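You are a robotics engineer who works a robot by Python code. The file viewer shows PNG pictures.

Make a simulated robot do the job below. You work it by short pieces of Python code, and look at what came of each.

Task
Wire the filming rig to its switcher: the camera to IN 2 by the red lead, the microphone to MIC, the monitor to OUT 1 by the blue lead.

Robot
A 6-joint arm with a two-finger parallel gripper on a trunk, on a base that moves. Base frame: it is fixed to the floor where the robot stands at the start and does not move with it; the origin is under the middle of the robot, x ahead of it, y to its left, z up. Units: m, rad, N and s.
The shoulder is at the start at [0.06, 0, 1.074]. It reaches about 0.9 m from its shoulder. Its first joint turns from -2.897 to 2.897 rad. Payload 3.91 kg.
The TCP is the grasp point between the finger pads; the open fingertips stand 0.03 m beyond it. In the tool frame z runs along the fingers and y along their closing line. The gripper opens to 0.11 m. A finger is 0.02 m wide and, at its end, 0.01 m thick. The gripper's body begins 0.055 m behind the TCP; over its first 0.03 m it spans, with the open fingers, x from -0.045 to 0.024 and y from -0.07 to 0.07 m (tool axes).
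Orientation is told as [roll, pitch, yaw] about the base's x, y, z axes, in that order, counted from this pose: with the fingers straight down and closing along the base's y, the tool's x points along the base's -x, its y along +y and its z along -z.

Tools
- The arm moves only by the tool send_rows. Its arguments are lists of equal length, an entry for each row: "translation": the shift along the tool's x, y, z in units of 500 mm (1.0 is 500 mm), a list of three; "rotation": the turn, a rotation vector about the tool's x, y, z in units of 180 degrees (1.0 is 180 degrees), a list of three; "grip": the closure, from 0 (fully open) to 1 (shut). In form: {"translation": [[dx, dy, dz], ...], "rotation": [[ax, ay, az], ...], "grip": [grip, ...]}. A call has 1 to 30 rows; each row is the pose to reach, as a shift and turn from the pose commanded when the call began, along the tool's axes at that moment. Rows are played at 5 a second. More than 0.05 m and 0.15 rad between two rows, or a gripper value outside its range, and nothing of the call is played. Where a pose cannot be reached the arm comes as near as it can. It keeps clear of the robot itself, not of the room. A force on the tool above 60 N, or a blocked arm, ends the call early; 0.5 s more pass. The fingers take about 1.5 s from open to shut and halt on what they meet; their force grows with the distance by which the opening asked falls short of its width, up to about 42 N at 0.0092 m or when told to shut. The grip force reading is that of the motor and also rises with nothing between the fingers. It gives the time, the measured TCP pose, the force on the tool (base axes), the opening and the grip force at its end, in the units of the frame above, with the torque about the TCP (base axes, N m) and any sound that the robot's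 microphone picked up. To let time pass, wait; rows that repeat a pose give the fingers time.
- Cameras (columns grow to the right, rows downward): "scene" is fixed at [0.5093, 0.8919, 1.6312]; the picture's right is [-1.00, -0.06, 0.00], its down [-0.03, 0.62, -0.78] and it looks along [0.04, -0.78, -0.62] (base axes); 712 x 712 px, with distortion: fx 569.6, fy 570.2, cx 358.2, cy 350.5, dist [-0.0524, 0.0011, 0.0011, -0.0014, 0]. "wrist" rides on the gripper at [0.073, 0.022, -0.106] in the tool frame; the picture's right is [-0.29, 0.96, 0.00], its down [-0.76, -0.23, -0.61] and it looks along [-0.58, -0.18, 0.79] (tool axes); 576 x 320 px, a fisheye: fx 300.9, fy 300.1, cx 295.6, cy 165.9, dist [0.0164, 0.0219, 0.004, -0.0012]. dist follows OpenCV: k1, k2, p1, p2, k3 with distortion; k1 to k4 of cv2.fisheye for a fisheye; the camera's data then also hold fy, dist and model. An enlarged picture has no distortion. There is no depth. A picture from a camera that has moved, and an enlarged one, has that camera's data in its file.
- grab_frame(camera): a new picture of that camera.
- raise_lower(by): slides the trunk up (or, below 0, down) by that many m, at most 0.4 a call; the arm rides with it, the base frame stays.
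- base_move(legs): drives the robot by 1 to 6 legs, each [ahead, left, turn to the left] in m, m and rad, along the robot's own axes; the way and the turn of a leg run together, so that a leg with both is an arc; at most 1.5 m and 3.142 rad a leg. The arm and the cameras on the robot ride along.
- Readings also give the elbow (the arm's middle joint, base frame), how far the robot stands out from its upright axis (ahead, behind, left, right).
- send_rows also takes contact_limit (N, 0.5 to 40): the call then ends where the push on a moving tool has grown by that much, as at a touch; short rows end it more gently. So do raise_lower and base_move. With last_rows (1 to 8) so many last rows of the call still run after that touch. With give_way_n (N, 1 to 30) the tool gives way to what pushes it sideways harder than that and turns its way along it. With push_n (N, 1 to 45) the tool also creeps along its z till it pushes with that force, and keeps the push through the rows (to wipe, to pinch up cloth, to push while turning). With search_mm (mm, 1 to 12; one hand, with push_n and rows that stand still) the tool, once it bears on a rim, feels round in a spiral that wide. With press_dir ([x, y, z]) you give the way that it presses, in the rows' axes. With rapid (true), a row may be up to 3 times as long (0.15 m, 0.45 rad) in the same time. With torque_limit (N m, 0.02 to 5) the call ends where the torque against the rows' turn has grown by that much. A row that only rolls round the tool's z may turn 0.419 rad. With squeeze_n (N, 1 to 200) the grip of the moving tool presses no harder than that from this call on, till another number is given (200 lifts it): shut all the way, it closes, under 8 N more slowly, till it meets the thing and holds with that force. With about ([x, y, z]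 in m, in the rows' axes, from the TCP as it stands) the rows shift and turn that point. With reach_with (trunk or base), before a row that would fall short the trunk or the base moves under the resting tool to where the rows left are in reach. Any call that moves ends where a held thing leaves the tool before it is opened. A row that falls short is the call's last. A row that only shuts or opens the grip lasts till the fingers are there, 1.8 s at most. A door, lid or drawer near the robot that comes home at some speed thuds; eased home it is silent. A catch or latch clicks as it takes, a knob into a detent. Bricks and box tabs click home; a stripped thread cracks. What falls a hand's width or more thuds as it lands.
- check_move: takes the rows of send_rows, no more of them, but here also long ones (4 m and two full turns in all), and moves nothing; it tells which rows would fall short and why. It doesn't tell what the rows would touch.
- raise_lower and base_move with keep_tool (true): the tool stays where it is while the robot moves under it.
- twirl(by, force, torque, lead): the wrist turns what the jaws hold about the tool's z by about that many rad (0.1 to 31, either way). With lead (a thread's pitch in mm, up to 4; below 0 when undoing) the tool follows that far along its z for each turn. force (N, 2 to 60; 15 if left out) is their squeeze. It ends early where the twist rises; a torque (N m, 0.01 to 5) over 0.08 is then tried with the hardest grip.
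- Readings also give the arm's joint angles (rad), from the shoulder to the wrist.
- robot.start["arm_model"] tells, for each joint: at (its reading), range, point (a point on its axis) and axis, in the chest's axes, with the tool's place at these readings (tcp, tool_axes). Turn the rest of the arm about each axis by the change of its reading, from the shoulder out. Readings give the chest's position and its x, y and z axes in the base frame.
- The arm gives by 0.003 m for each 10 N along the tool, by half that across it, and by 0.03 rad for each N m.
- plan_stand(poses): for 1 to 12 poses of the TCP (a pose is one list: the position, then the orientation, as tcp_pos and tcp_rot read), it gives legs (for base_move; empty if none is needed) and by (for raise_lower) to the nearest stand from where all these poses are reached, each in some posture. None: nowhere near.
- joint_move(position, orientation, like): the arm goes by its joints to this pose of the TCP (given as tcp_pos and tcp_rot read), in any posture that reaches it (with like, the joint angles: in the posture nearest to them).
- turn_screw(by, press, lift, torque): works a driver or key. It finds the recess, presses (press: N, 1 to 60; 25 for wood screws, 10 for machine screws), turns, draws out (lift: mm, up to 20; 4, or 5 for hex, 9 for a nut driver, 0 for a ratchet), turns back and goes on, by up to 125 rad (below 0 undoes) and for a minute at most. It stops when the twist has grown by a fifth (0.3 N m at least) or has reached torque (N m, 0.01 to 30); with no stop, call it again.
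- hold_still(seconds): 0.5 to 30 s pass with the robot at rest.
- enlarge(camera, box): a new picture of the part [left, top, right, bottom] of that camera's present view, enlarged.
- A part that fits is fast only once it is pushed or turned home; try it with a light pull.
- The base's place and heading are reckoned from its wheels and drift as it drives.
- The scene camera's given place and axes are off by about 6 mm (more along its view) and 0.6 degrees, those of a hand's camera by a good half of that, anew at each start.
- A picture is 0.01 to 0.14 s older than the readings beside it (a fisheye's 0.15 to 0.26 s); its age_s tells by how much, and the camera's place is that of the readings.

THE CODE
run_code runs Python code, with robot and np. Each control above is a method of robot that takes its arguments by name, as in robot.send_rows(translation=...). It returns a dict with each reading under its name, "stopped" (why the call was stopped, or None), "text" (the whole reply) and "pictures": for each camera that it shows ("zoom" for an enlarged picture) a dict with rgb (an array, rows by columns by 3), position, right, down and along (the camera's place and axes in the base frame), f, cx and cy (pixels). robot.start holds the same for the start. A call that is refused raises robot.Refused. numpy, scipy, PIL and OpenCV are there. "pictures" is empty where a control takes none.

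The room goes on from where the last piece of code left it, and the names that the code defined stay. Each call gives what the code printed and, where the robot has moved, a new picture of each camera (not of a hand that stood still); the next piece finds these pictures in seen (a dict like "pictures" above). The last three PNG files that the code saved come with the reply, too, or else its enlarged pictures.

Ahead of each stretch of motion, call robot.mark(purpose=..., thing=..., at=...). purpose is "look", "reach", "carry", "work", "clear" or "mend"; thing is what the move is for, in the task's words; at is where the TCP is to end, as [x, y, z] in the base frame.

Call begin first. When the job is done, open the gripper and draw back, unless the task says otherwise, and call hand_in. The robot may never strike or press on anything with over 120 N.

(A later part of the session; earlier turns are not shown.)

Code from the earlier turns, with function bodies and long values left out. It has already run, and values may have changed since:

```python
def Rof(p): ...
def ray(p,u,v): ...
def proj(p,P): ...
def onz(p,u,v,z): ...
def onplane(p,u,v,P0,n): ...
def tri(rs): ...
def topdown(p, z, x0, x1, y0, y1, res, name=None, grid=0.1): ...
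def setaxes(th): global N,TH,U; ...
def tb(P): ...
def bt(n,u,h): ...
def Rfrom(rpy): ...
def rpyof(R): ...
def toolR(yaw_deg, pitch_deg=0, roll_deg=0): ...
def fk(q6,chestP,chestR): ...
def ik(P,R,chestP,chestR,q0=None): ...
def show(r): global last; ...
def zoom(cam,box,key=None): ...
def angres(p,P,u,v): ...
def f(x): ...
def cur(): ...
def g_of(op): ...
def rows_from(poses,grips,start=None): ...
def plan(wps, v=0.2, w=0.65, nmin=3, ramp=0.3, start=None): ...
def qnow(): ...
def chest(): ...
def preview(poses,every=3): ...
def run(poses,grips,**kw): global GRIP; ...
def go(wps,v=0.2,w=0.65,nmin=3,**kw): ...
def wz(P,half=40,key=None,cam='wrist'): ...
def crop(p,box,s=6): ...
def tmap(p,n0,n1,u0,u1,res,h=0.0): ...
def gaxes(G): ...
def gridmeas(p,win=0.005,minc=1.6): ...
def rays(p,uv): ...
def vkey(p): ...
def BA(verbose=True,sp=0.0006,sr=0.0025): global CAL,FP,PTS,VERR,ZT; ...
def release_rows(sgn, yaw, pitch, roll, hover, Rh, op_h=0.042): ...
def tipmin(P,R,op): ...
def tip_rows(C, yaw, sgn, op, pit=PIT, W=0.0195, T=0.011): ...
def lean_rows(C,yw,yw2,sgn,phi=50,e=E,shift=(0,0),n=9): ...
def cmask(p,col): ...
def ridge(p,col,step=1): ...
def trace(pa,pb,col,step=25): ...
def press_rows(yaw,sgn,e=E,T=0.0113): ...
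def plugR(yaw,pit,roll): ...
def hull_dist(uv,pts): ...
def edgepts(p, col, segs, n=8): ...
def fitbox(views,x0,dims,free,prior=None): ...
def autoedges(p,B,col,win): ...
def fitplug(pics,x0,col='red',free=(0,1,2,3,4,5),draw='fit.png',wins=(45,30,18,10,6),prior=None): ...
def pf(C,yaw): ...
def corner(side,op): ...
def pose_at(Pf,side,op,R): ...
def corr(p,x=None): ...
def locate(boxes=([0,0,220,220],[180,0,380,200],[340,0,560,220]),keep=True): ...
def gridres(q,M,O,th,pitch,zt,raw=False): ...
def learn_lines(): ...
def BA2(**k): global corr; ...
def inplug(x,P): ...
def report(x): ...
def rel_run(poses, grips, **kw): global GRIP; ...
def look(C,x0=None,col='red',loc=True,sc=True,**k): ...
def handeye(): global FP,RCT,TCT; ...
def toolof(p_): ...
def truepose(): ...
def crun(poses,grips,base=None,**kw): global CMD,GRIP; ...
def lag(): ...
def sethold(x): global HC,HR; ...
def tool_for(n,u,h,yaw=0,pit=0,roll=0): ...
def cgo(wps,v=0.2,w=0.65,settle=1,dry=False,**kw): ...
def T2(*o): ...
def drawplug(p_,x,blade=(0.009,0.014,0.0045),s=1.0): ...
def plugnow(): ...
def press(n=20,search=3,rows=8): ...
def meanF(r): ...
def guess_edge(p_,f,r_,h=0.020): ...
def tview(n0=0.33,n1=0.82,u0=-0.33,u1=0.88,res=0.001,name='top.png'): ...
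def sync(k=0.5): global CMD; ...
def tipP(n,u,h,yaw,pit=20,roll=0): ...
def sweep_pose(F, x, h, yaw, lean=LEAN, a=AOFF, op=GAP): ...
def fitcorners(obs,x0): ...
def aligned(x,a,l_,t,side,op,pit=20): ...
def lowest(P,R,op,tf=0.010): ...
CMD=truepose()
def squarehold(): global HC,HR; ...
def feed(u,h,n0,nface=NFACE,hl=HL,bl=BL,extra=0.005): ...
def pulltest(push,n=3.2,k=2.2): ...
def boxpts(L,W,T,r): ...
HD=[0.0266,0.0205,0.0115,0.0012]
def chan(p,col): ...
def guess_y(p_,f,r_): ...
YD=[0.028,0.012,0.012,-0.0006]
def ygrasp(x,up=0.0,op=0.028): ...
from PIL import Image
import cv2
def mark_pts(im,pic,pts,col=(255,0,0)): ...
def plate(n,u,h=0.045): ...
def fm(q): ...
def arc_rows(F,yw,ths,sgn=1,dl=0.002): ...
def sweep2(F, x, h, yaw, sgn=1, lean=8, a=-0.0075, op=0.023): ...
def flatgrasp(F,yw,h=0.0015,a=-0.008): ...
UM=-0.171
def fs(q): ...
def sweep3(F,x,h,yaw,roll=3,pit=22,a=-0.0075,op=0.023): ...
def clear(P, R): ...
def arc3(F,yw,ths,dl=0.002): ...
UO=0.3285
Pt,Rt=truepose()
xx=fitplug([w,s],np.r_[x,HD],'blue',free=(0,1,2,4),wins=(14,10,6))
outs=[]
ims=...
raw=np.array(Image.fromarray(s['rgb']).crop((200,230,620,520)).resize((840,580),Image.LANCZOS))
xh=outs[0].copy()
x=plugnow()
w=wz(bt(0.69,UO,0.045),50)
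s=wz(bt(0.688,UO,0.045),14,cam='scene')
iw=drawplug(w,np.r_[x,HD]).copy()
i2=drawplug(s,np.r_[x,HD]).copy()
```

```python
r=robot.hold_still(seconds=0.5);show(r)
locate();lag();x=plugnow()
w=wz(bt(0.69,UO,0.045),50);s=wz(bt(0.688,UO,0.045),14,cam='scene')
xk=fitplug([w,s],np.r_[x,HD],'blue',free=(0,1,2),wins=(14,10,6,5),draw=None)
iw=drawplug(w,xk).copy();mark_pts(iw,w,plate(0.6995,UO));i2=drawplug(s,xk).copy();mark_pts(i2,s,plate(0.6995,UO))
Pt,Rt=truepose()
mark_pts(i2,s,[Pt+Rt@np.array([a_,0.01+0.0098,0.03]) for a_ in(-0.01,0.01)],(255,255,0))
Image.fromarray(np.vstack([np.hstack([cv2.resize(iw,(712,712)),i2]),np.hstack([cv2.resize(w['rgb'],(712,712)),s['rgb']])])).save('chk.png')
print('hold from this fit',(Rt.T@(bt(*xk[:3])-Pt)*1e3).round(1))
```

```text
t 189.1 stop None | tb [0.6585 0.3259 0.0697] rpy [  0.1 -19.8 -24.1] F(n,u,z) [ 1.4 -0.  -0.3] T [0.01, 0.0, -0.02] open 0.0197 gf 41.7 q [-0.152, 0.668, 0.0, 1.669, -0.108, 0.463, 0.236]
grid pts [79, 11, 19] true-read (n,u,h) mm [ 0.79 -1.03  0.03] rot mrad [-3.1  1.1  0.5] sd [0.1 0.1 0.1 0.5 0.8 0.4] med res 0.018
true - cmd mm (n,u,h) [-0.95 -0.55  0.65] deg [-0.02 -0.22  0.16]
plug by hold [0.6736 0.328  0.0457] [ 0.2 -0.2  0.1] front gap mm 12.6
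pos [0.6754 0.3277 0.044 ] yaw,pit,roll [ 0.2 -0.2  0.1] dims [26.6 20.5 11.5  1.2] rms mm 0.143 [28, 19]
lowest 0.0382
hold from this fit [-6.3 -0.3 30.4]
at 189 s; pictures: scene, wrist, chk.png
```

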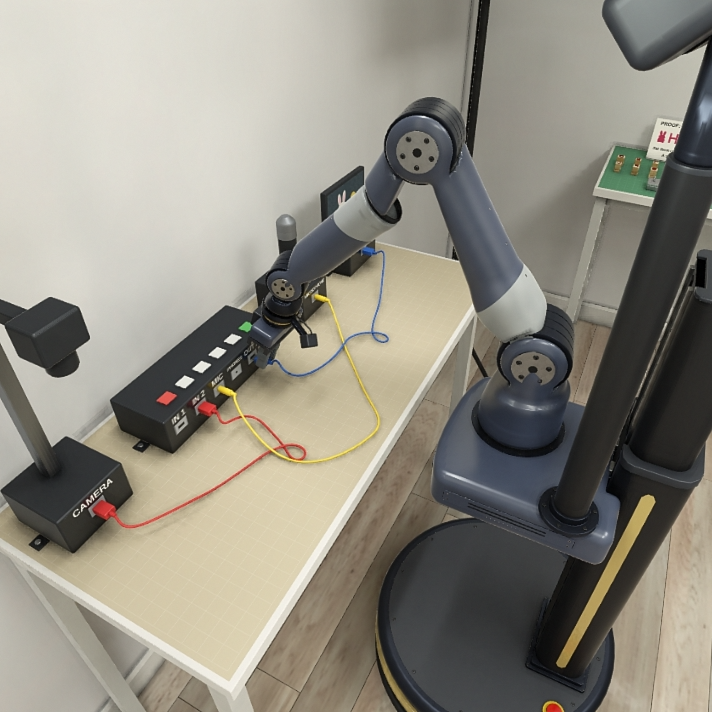

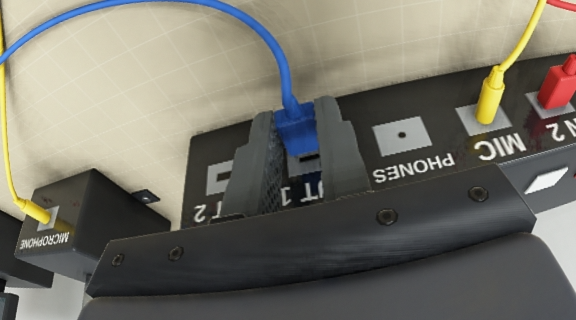

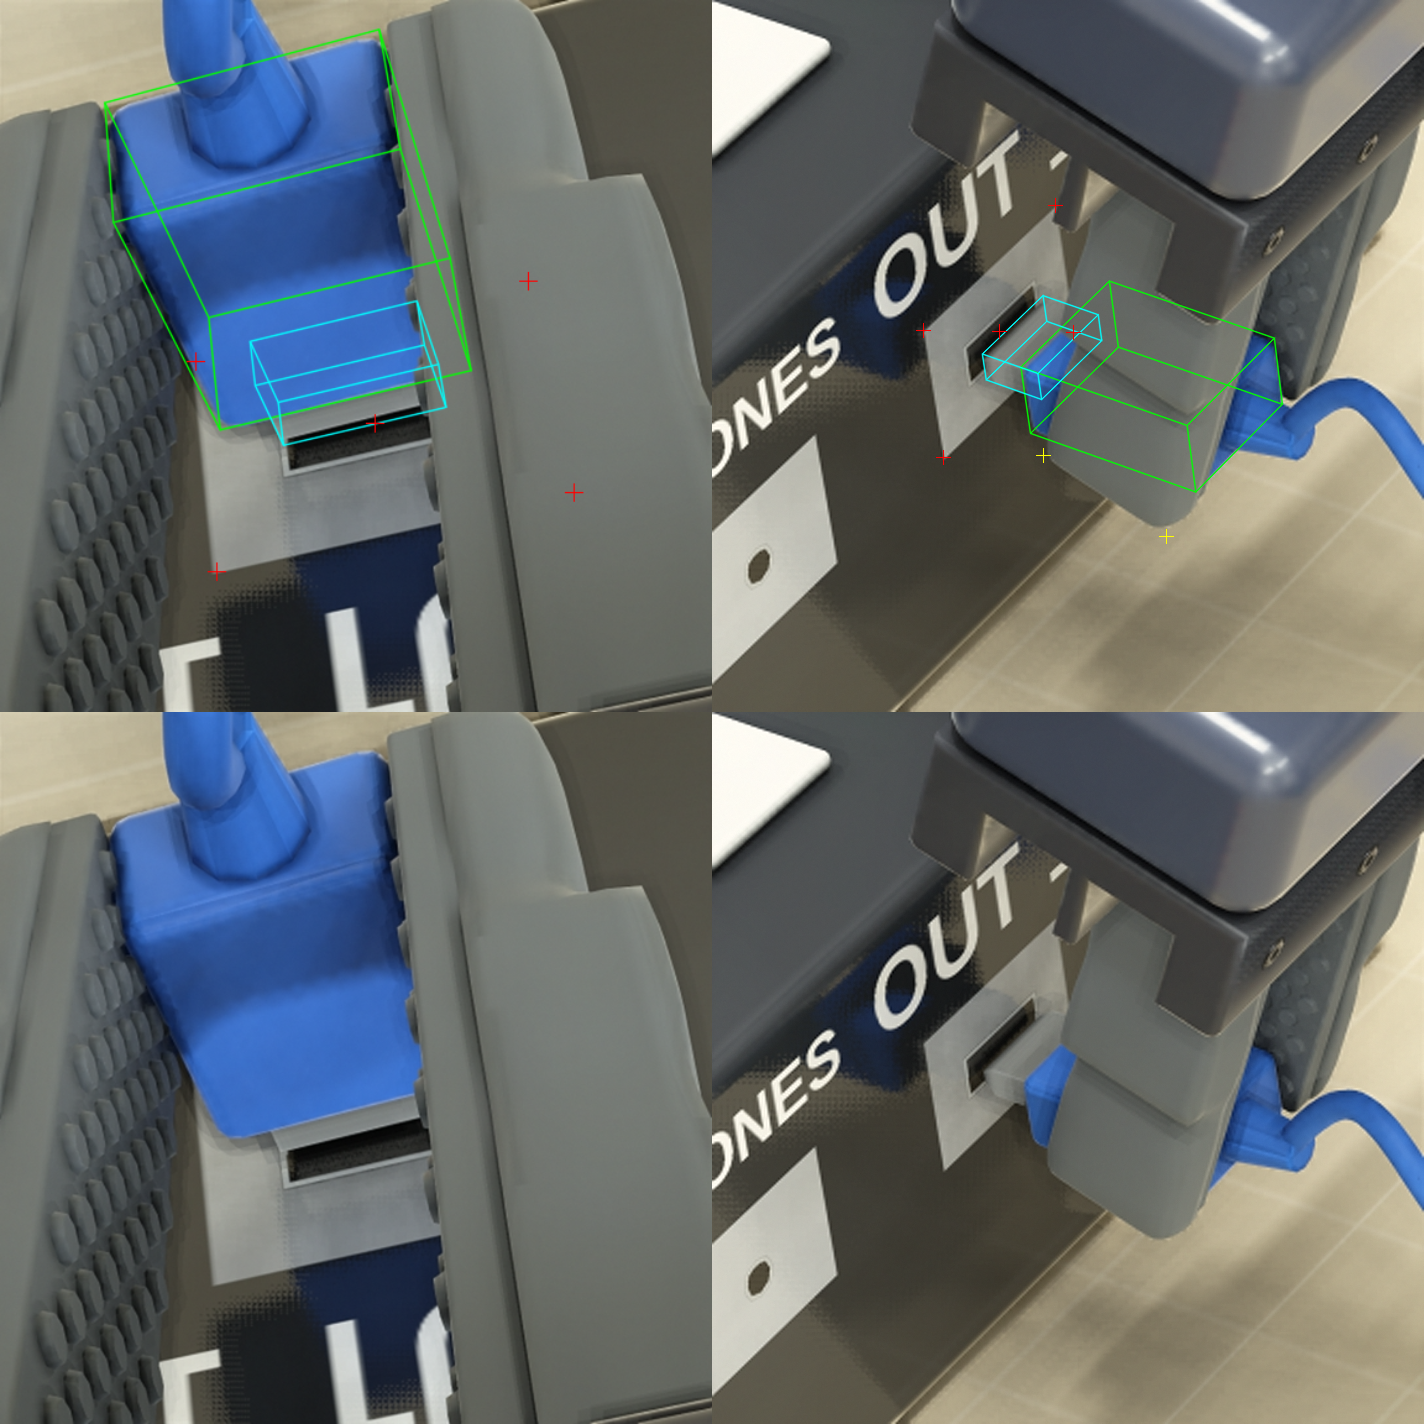

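```python
xh=xk.copy();xh[4]=np.radians(-0.2)
sethold(xh);squarehold();sync(1)
ns=[0.6754,0.6757,0.6764]+list(np.arange(0.6776,0.6920,0.0015))
p=[tool_for(n_,UO+0.0001,0.0456 if i<5 else 0.0453) for i,n_ in enumerate(ns)];p=p+[p[-1]]
r=crun(p,np.ones(len(p)),contact_limit=20)
locate();x=plugnow()
s=wz(bt(0.69,UO,0.045),14,cam='scene');w=wz(bt(0.69,UO,0.045),60)
Image.fromarray(np.hstack([cv2.resize(w['rgb'],(712,712)),s['rgb']])).save('raw.png')
```

```text
hold c [-6.3 -0.3 30.4] pitch 19.6
true - cmd mm (n,u,h) [-0.95 -0.55  0.65] deg [-0.02 -0.22  0.16]
t 192.1 stop None | tb [0.6695 0.3276 0.0715] rpy [ -0.1 -18.6 -24.1] F(n,u,z) [-12.7   0.2   0.9] T [0.11, 0.26, 0.04] open 0.0197 gf 41.5 q [-0.15, 0.695, 0.0, 1.609, -0.098, 0.52, 0.225]
['heard: snap']
grid pts [79, 11, 16] true-read (n,u,h) mm [ 1.32 -1.33 -0.93] rot mrad [-0.2 -1.2 -1.6] sd [0.1 0.1 0.1 0.4 0.9 0.4] med res 0.019
plug by hold [0.6857 0.3286 0.045 ] [-0.1  1.  -0.1] front gap mm 0.5
at 192 s; pictures: scene, wrist, raw.png
```

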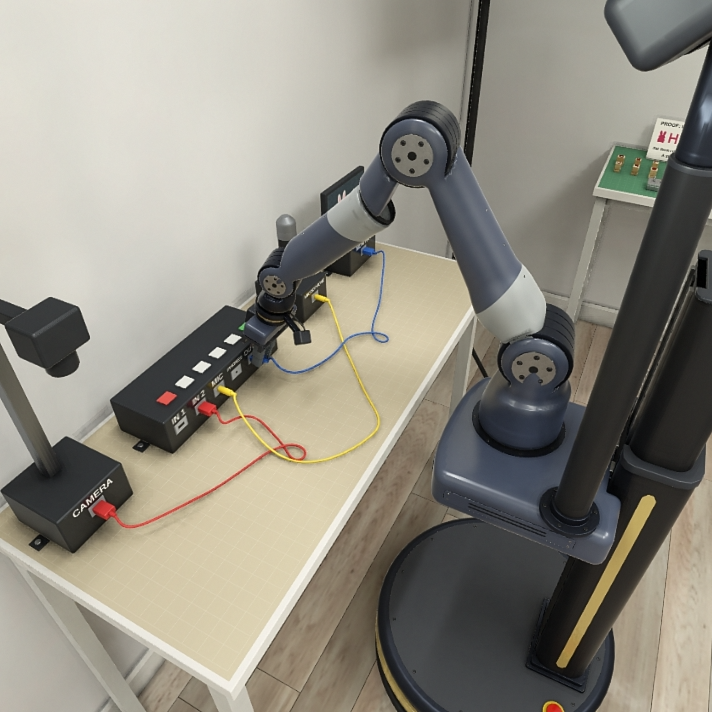

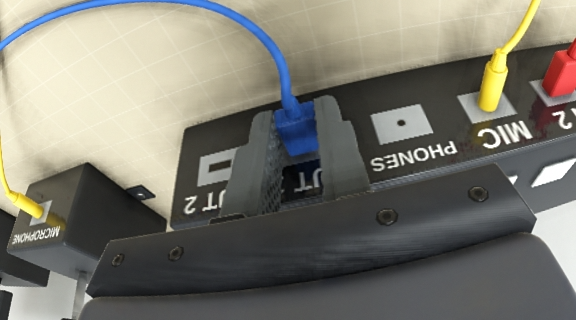

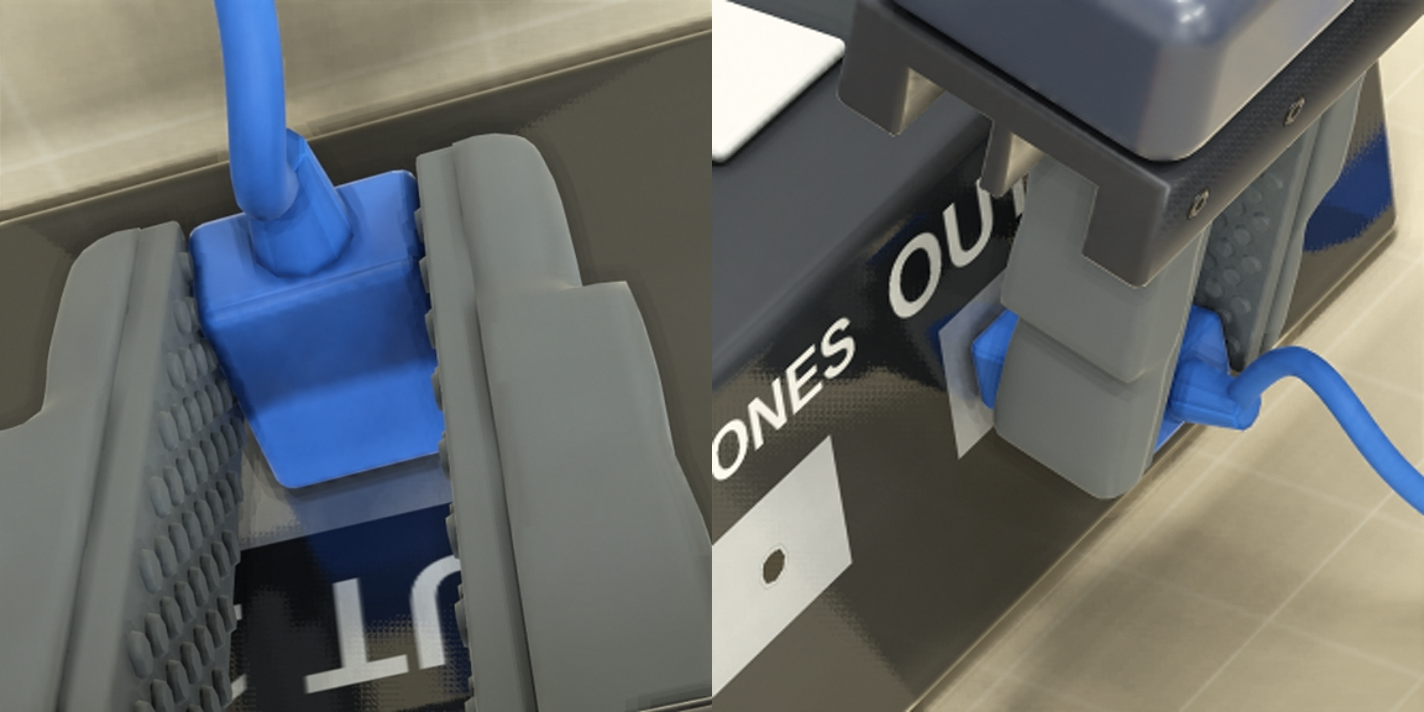

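```python
x=pulltest(12.7,4.0)
```

```text
t 193.4 stop None | tb [0.669  0.3276 0.071 ] rpy [  0.  -19.5 -24.2] F(n,u,z) [ 2.3  0.9 -1.5] T [0.01, -0.03, 0.02] open 0.0197 gf 42.6 q [-0.15, 0.686, 0.0, 1.628, -0.108, 0.492, 0.237]
['mean force: [2.87, 0.09, -1.52]']
mean F(n,u,h) [ 2.6  1.3 -1.5]
grid pts [75, 11, 16] true-read (n,u,h) mm [1.42 0.23 0.47] rot mrad [ 0.1 -0.6 -0.1] sd [0.1 0.1 0.1 0.4 0.9 0.4] med res 0.014
plug by hold [0.6858 0.3285 0.0448] [-0.1  0.1 -0.1] front gap mm 0.4
at 193 s; pictures: scene, wrist, 698_zoom.png, 699_zoom.png, 700_zoom.png
```

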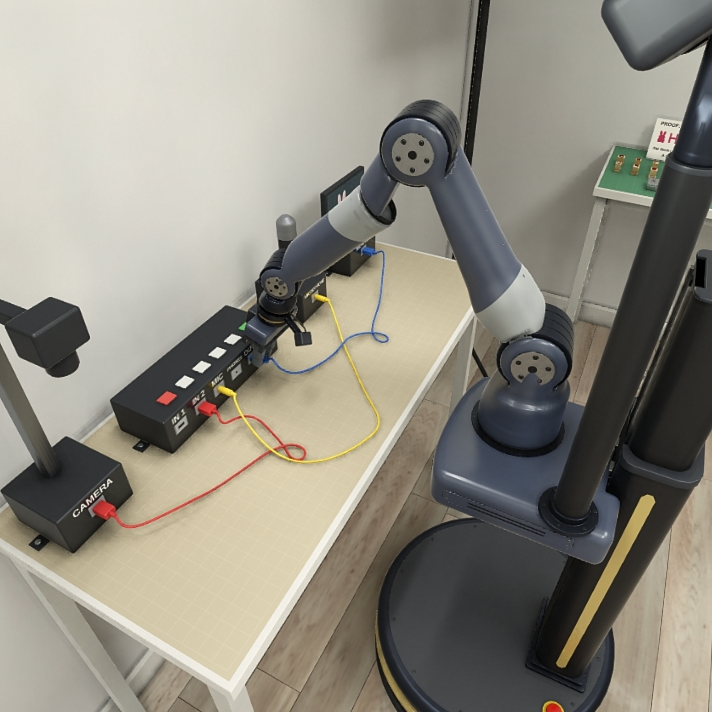

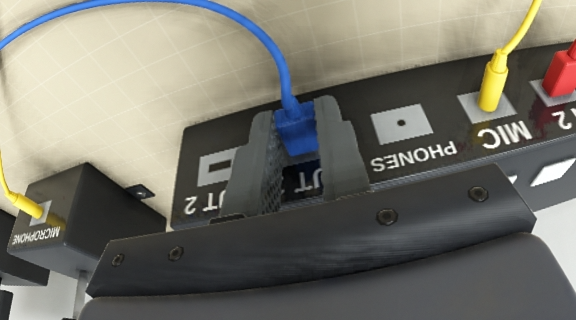

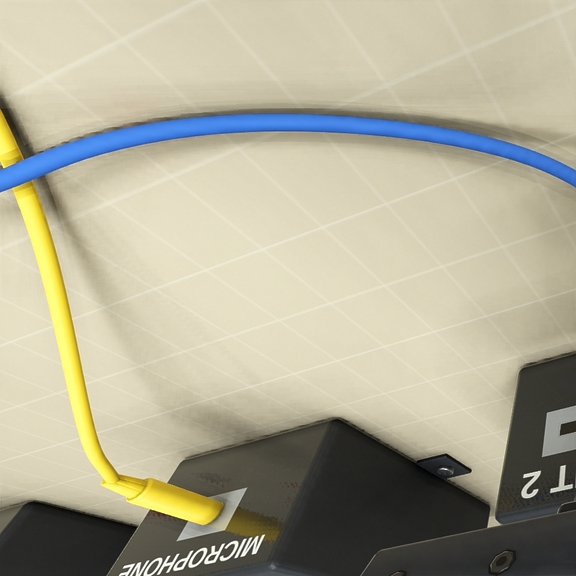

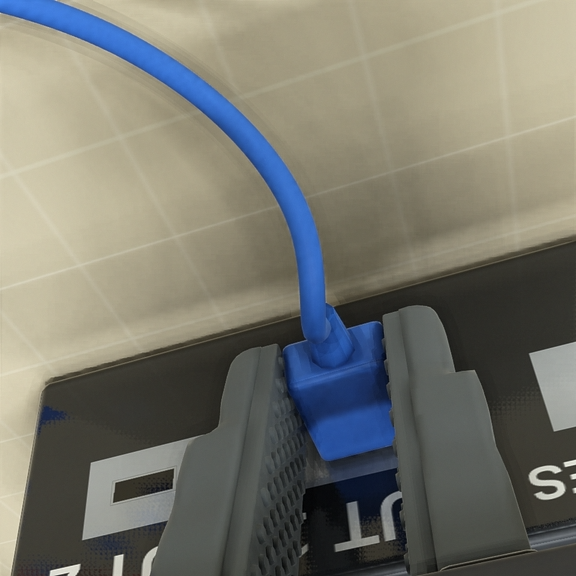

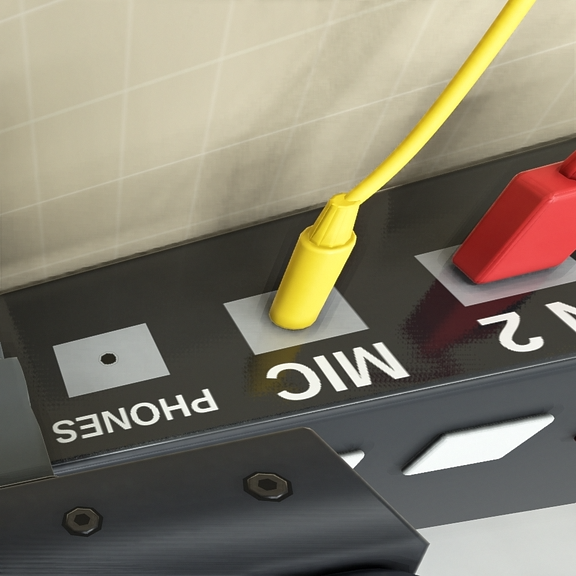

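```python
Pa,Ra=CMD;Pr=Pa+N*0.0011
end=tipP(0.53,0.33,0.22,0,15)
robot.mark(purpose='clear',thing='blue lead, second plug',at=list(map(float,end[0])))
r=crun([(Pr,Ra),(Pr,Ra)],np.array([1.0,g_of(0.034)]))
r=cgo([(Pr-Ra[:,2]*0.045,Ra,g_of(0.036)),(*tipP(0.60,0.33,0.16,0,18),g_of(0.07)),(*end,0.0)],0.18,0.6,settle=1)
tiles=[]
for u_ in (0.7396,0.4905,0.4365,0.3285,0.0795,-0.171):
    tiles.append(cv2.resize(wz(bt(0.69,u_,0.05),16,cam='scene')['rgb'],(480,480),interpolation=cv2.INTER_AREA))
Image.fromarray(np.vstack([np.hstack(tiles[:3]),np.hstack(tiles[3:])])).save('six.png')
Image.fromarray(zoom('scene',[0,150,480,630])['rgb']).save('all.png')
```

```text
t 194.1 stop None | tb [0.6684 0.3274 0.0706] rpy [  0.  -19.5 -24.2] F(n,u,z) [ 0.1 -0.1 -0.7] T [-0.02, 0.02, 0.01] open 0.0339 gf 0.0 q [-0.15, 0.684, 0.0, 1.63, -0.108, 0.492, 0.237]
t 196.8 stop None | tb [0.5214 0.3308 0.2493] rpy [  0.1 -14.9 -24.2] F(n,u,z) [0.4 0.7 0.6] T [0.03, -0.02, -0.02] open 0.1084 gf 0.1 q [-0.22, 0.072, 0.0, 1.812, -0.065, 1.005, 0.248]
at 197 s; pictures: scene, wrist, six.png, all.png
```

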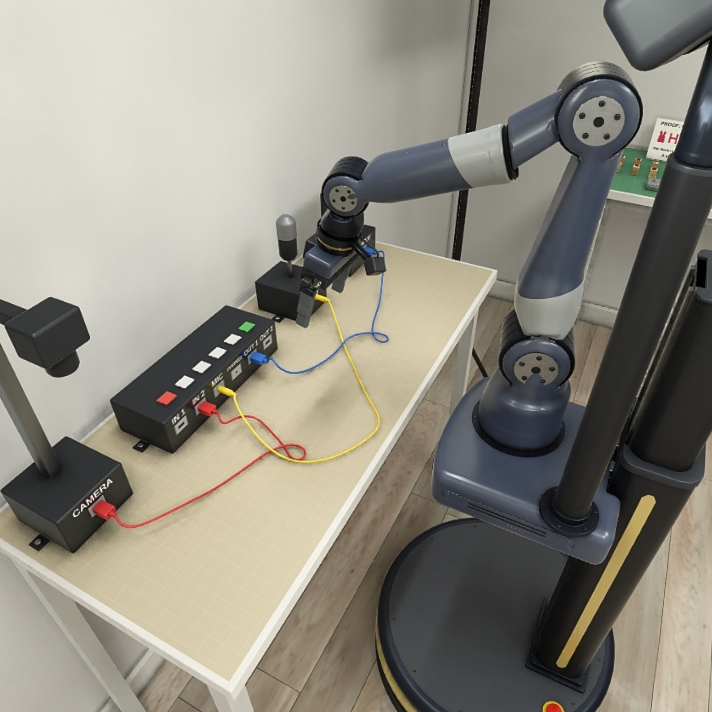

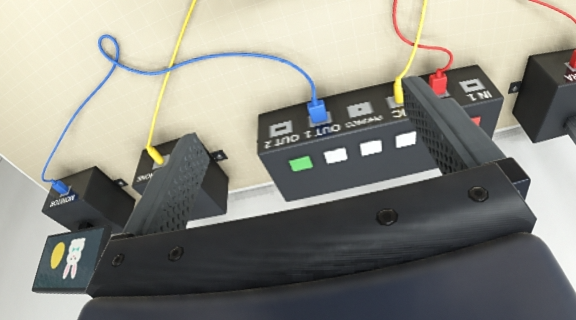

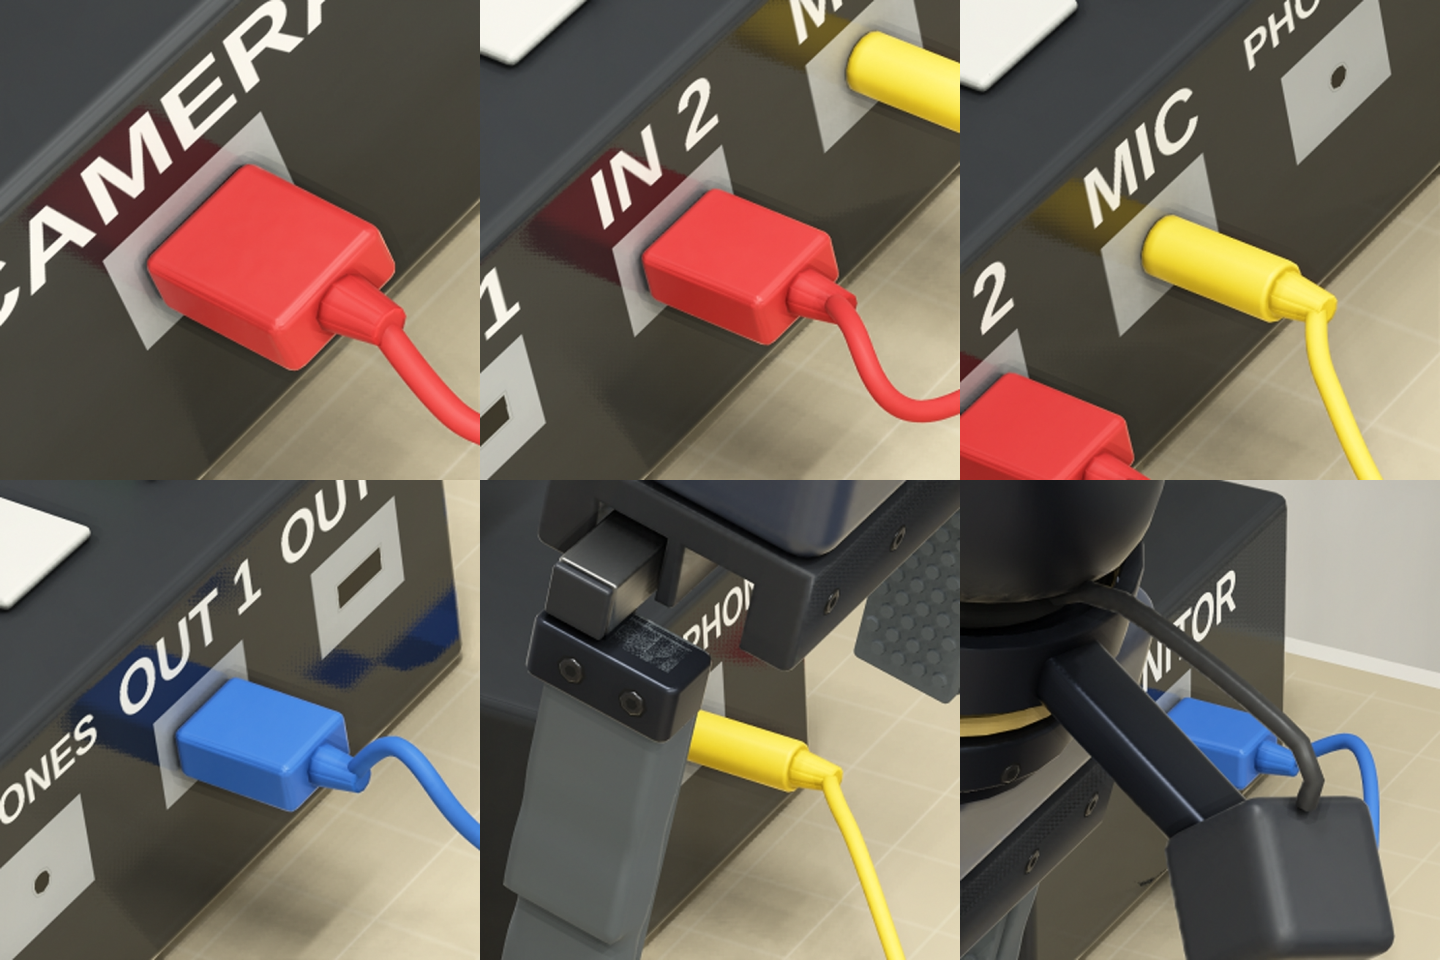

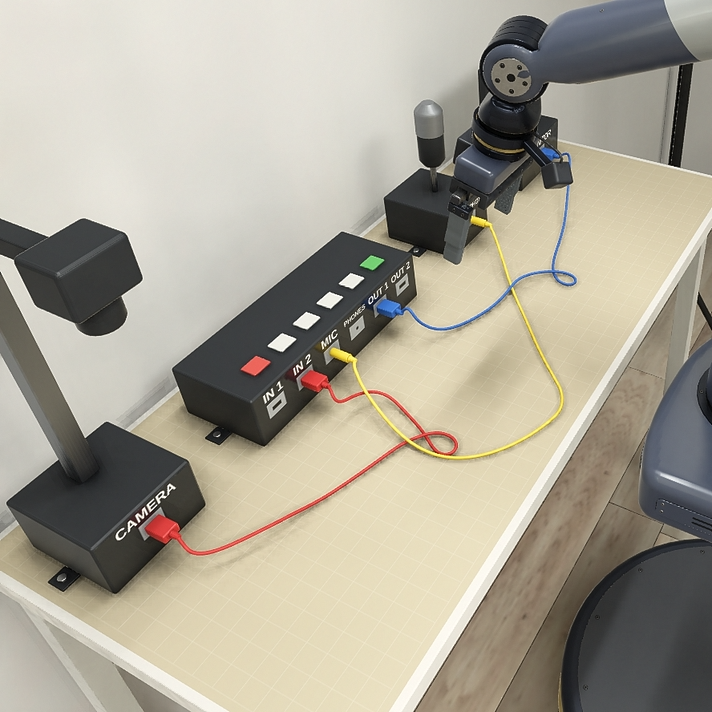

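```python
locate(keep=False)
wm=wz(bt(0.69,0.0795,0.045),22);wn=wz(bt(0.69,UM,0.045),22)
Image.fromarray(np.hstack([wm['rgb'],wn['rgb']])).save('two.png')
for nm,u_,col,dm in (('CAMERA',0.7396,'red',HD),('IN 2',0.4905,'red',HD),('MIC',0.4365,'yellow',YD),('OUT 1',UO,'blue',HD),('MICROPHONE',0.0795,'yellow',YD),('MONITOR',UM,'blue',HD)):
    DIMS=dm
    x0_=np.array([0.6993-dm[0]/2,u_,0.045,0,0,0])
    pics=[wz(bt(*x0_[:3]),16,cam='scene')] if u_>0.2 else [wz(bt(*x0_[:3]),22)]
    print(nm);xk=fitplug(pics,x0_,col,free=(0,),wins=(10,6,5),draw=None);print('   gap to face mm',round((0.6993-xk[0]-dm[0]/2)*1e3,1))
```

```text
grid pts [344, 132, 100] true-read (n,u,h) mm [-0.17 -0.44 -0.15] rot mrad [ 0.1 -1.4  0.5] sd [0.1 0.  0.  0.1 0.2 0.1] med res 0.03
CAMERA
pos [0.686  0.7396 0.045 ] yaw,pit,roll [0. 0. 0.] dims [26.6 20.5 11.5  1.2] rms mm 0.145 [89]
lowest 0.0393
   gap to face mm 0.0
IN 2
pos [0.6854 0.4905 0.045 ] yaw,pit,roll [0. 0. 0.] dims [26.6 20.5 11.5  1.2] rms mm 0.112 [93]
lowest 0.0393
   gap to face mm 0.6
MIC
pos [0.6857 0.4365 0.045 ] yaw,pit,roll [0. 0. 0.] dims [28.  12.  12.  -0.6] rms mm 0.158 [107]
lowest 0.039
   gap to face mm -0.4
OUT 1
pos [0.685  0.3285 0.045 ] yaw,pit,roll [0. 0. 0.] dims [26.6 20.5 11.5  1.2] rms mm 0.082 [78]
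lowest 0.0393
   gap to face mm 1.0
MICROPHONE
pos [0.6854 0.0795 0.045 ] yaw,pit,roll [0. 0. 0.] dims [28.  12.  12.  -0.6] rms mm 0.402 [96]
lowest 0.039
   gap to face mm -0.1
MONITOR
pos [ 0.6846 -0.171   0.045 ] yaw,pit,roll [0. 0. 0.] dims [26.6 20.5 11.5  1.2] rms mm 0.277 [79]
lowest 0.0393
   gap to face mm 1.4
at 197 s; pictures: two.png
```

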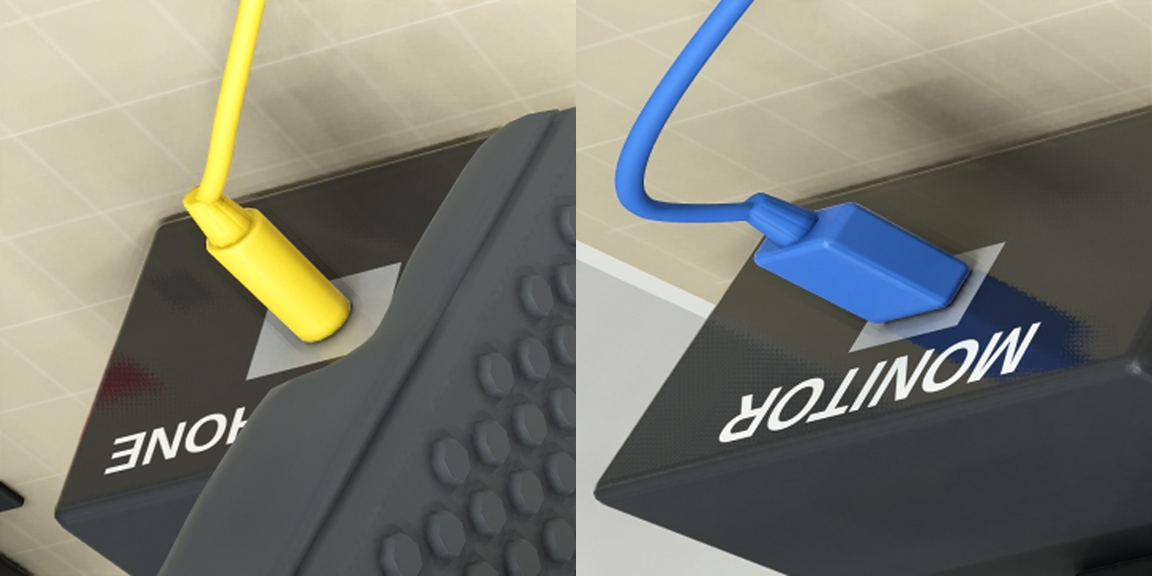

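Request:
hand_in()

```text
Handed in.
```

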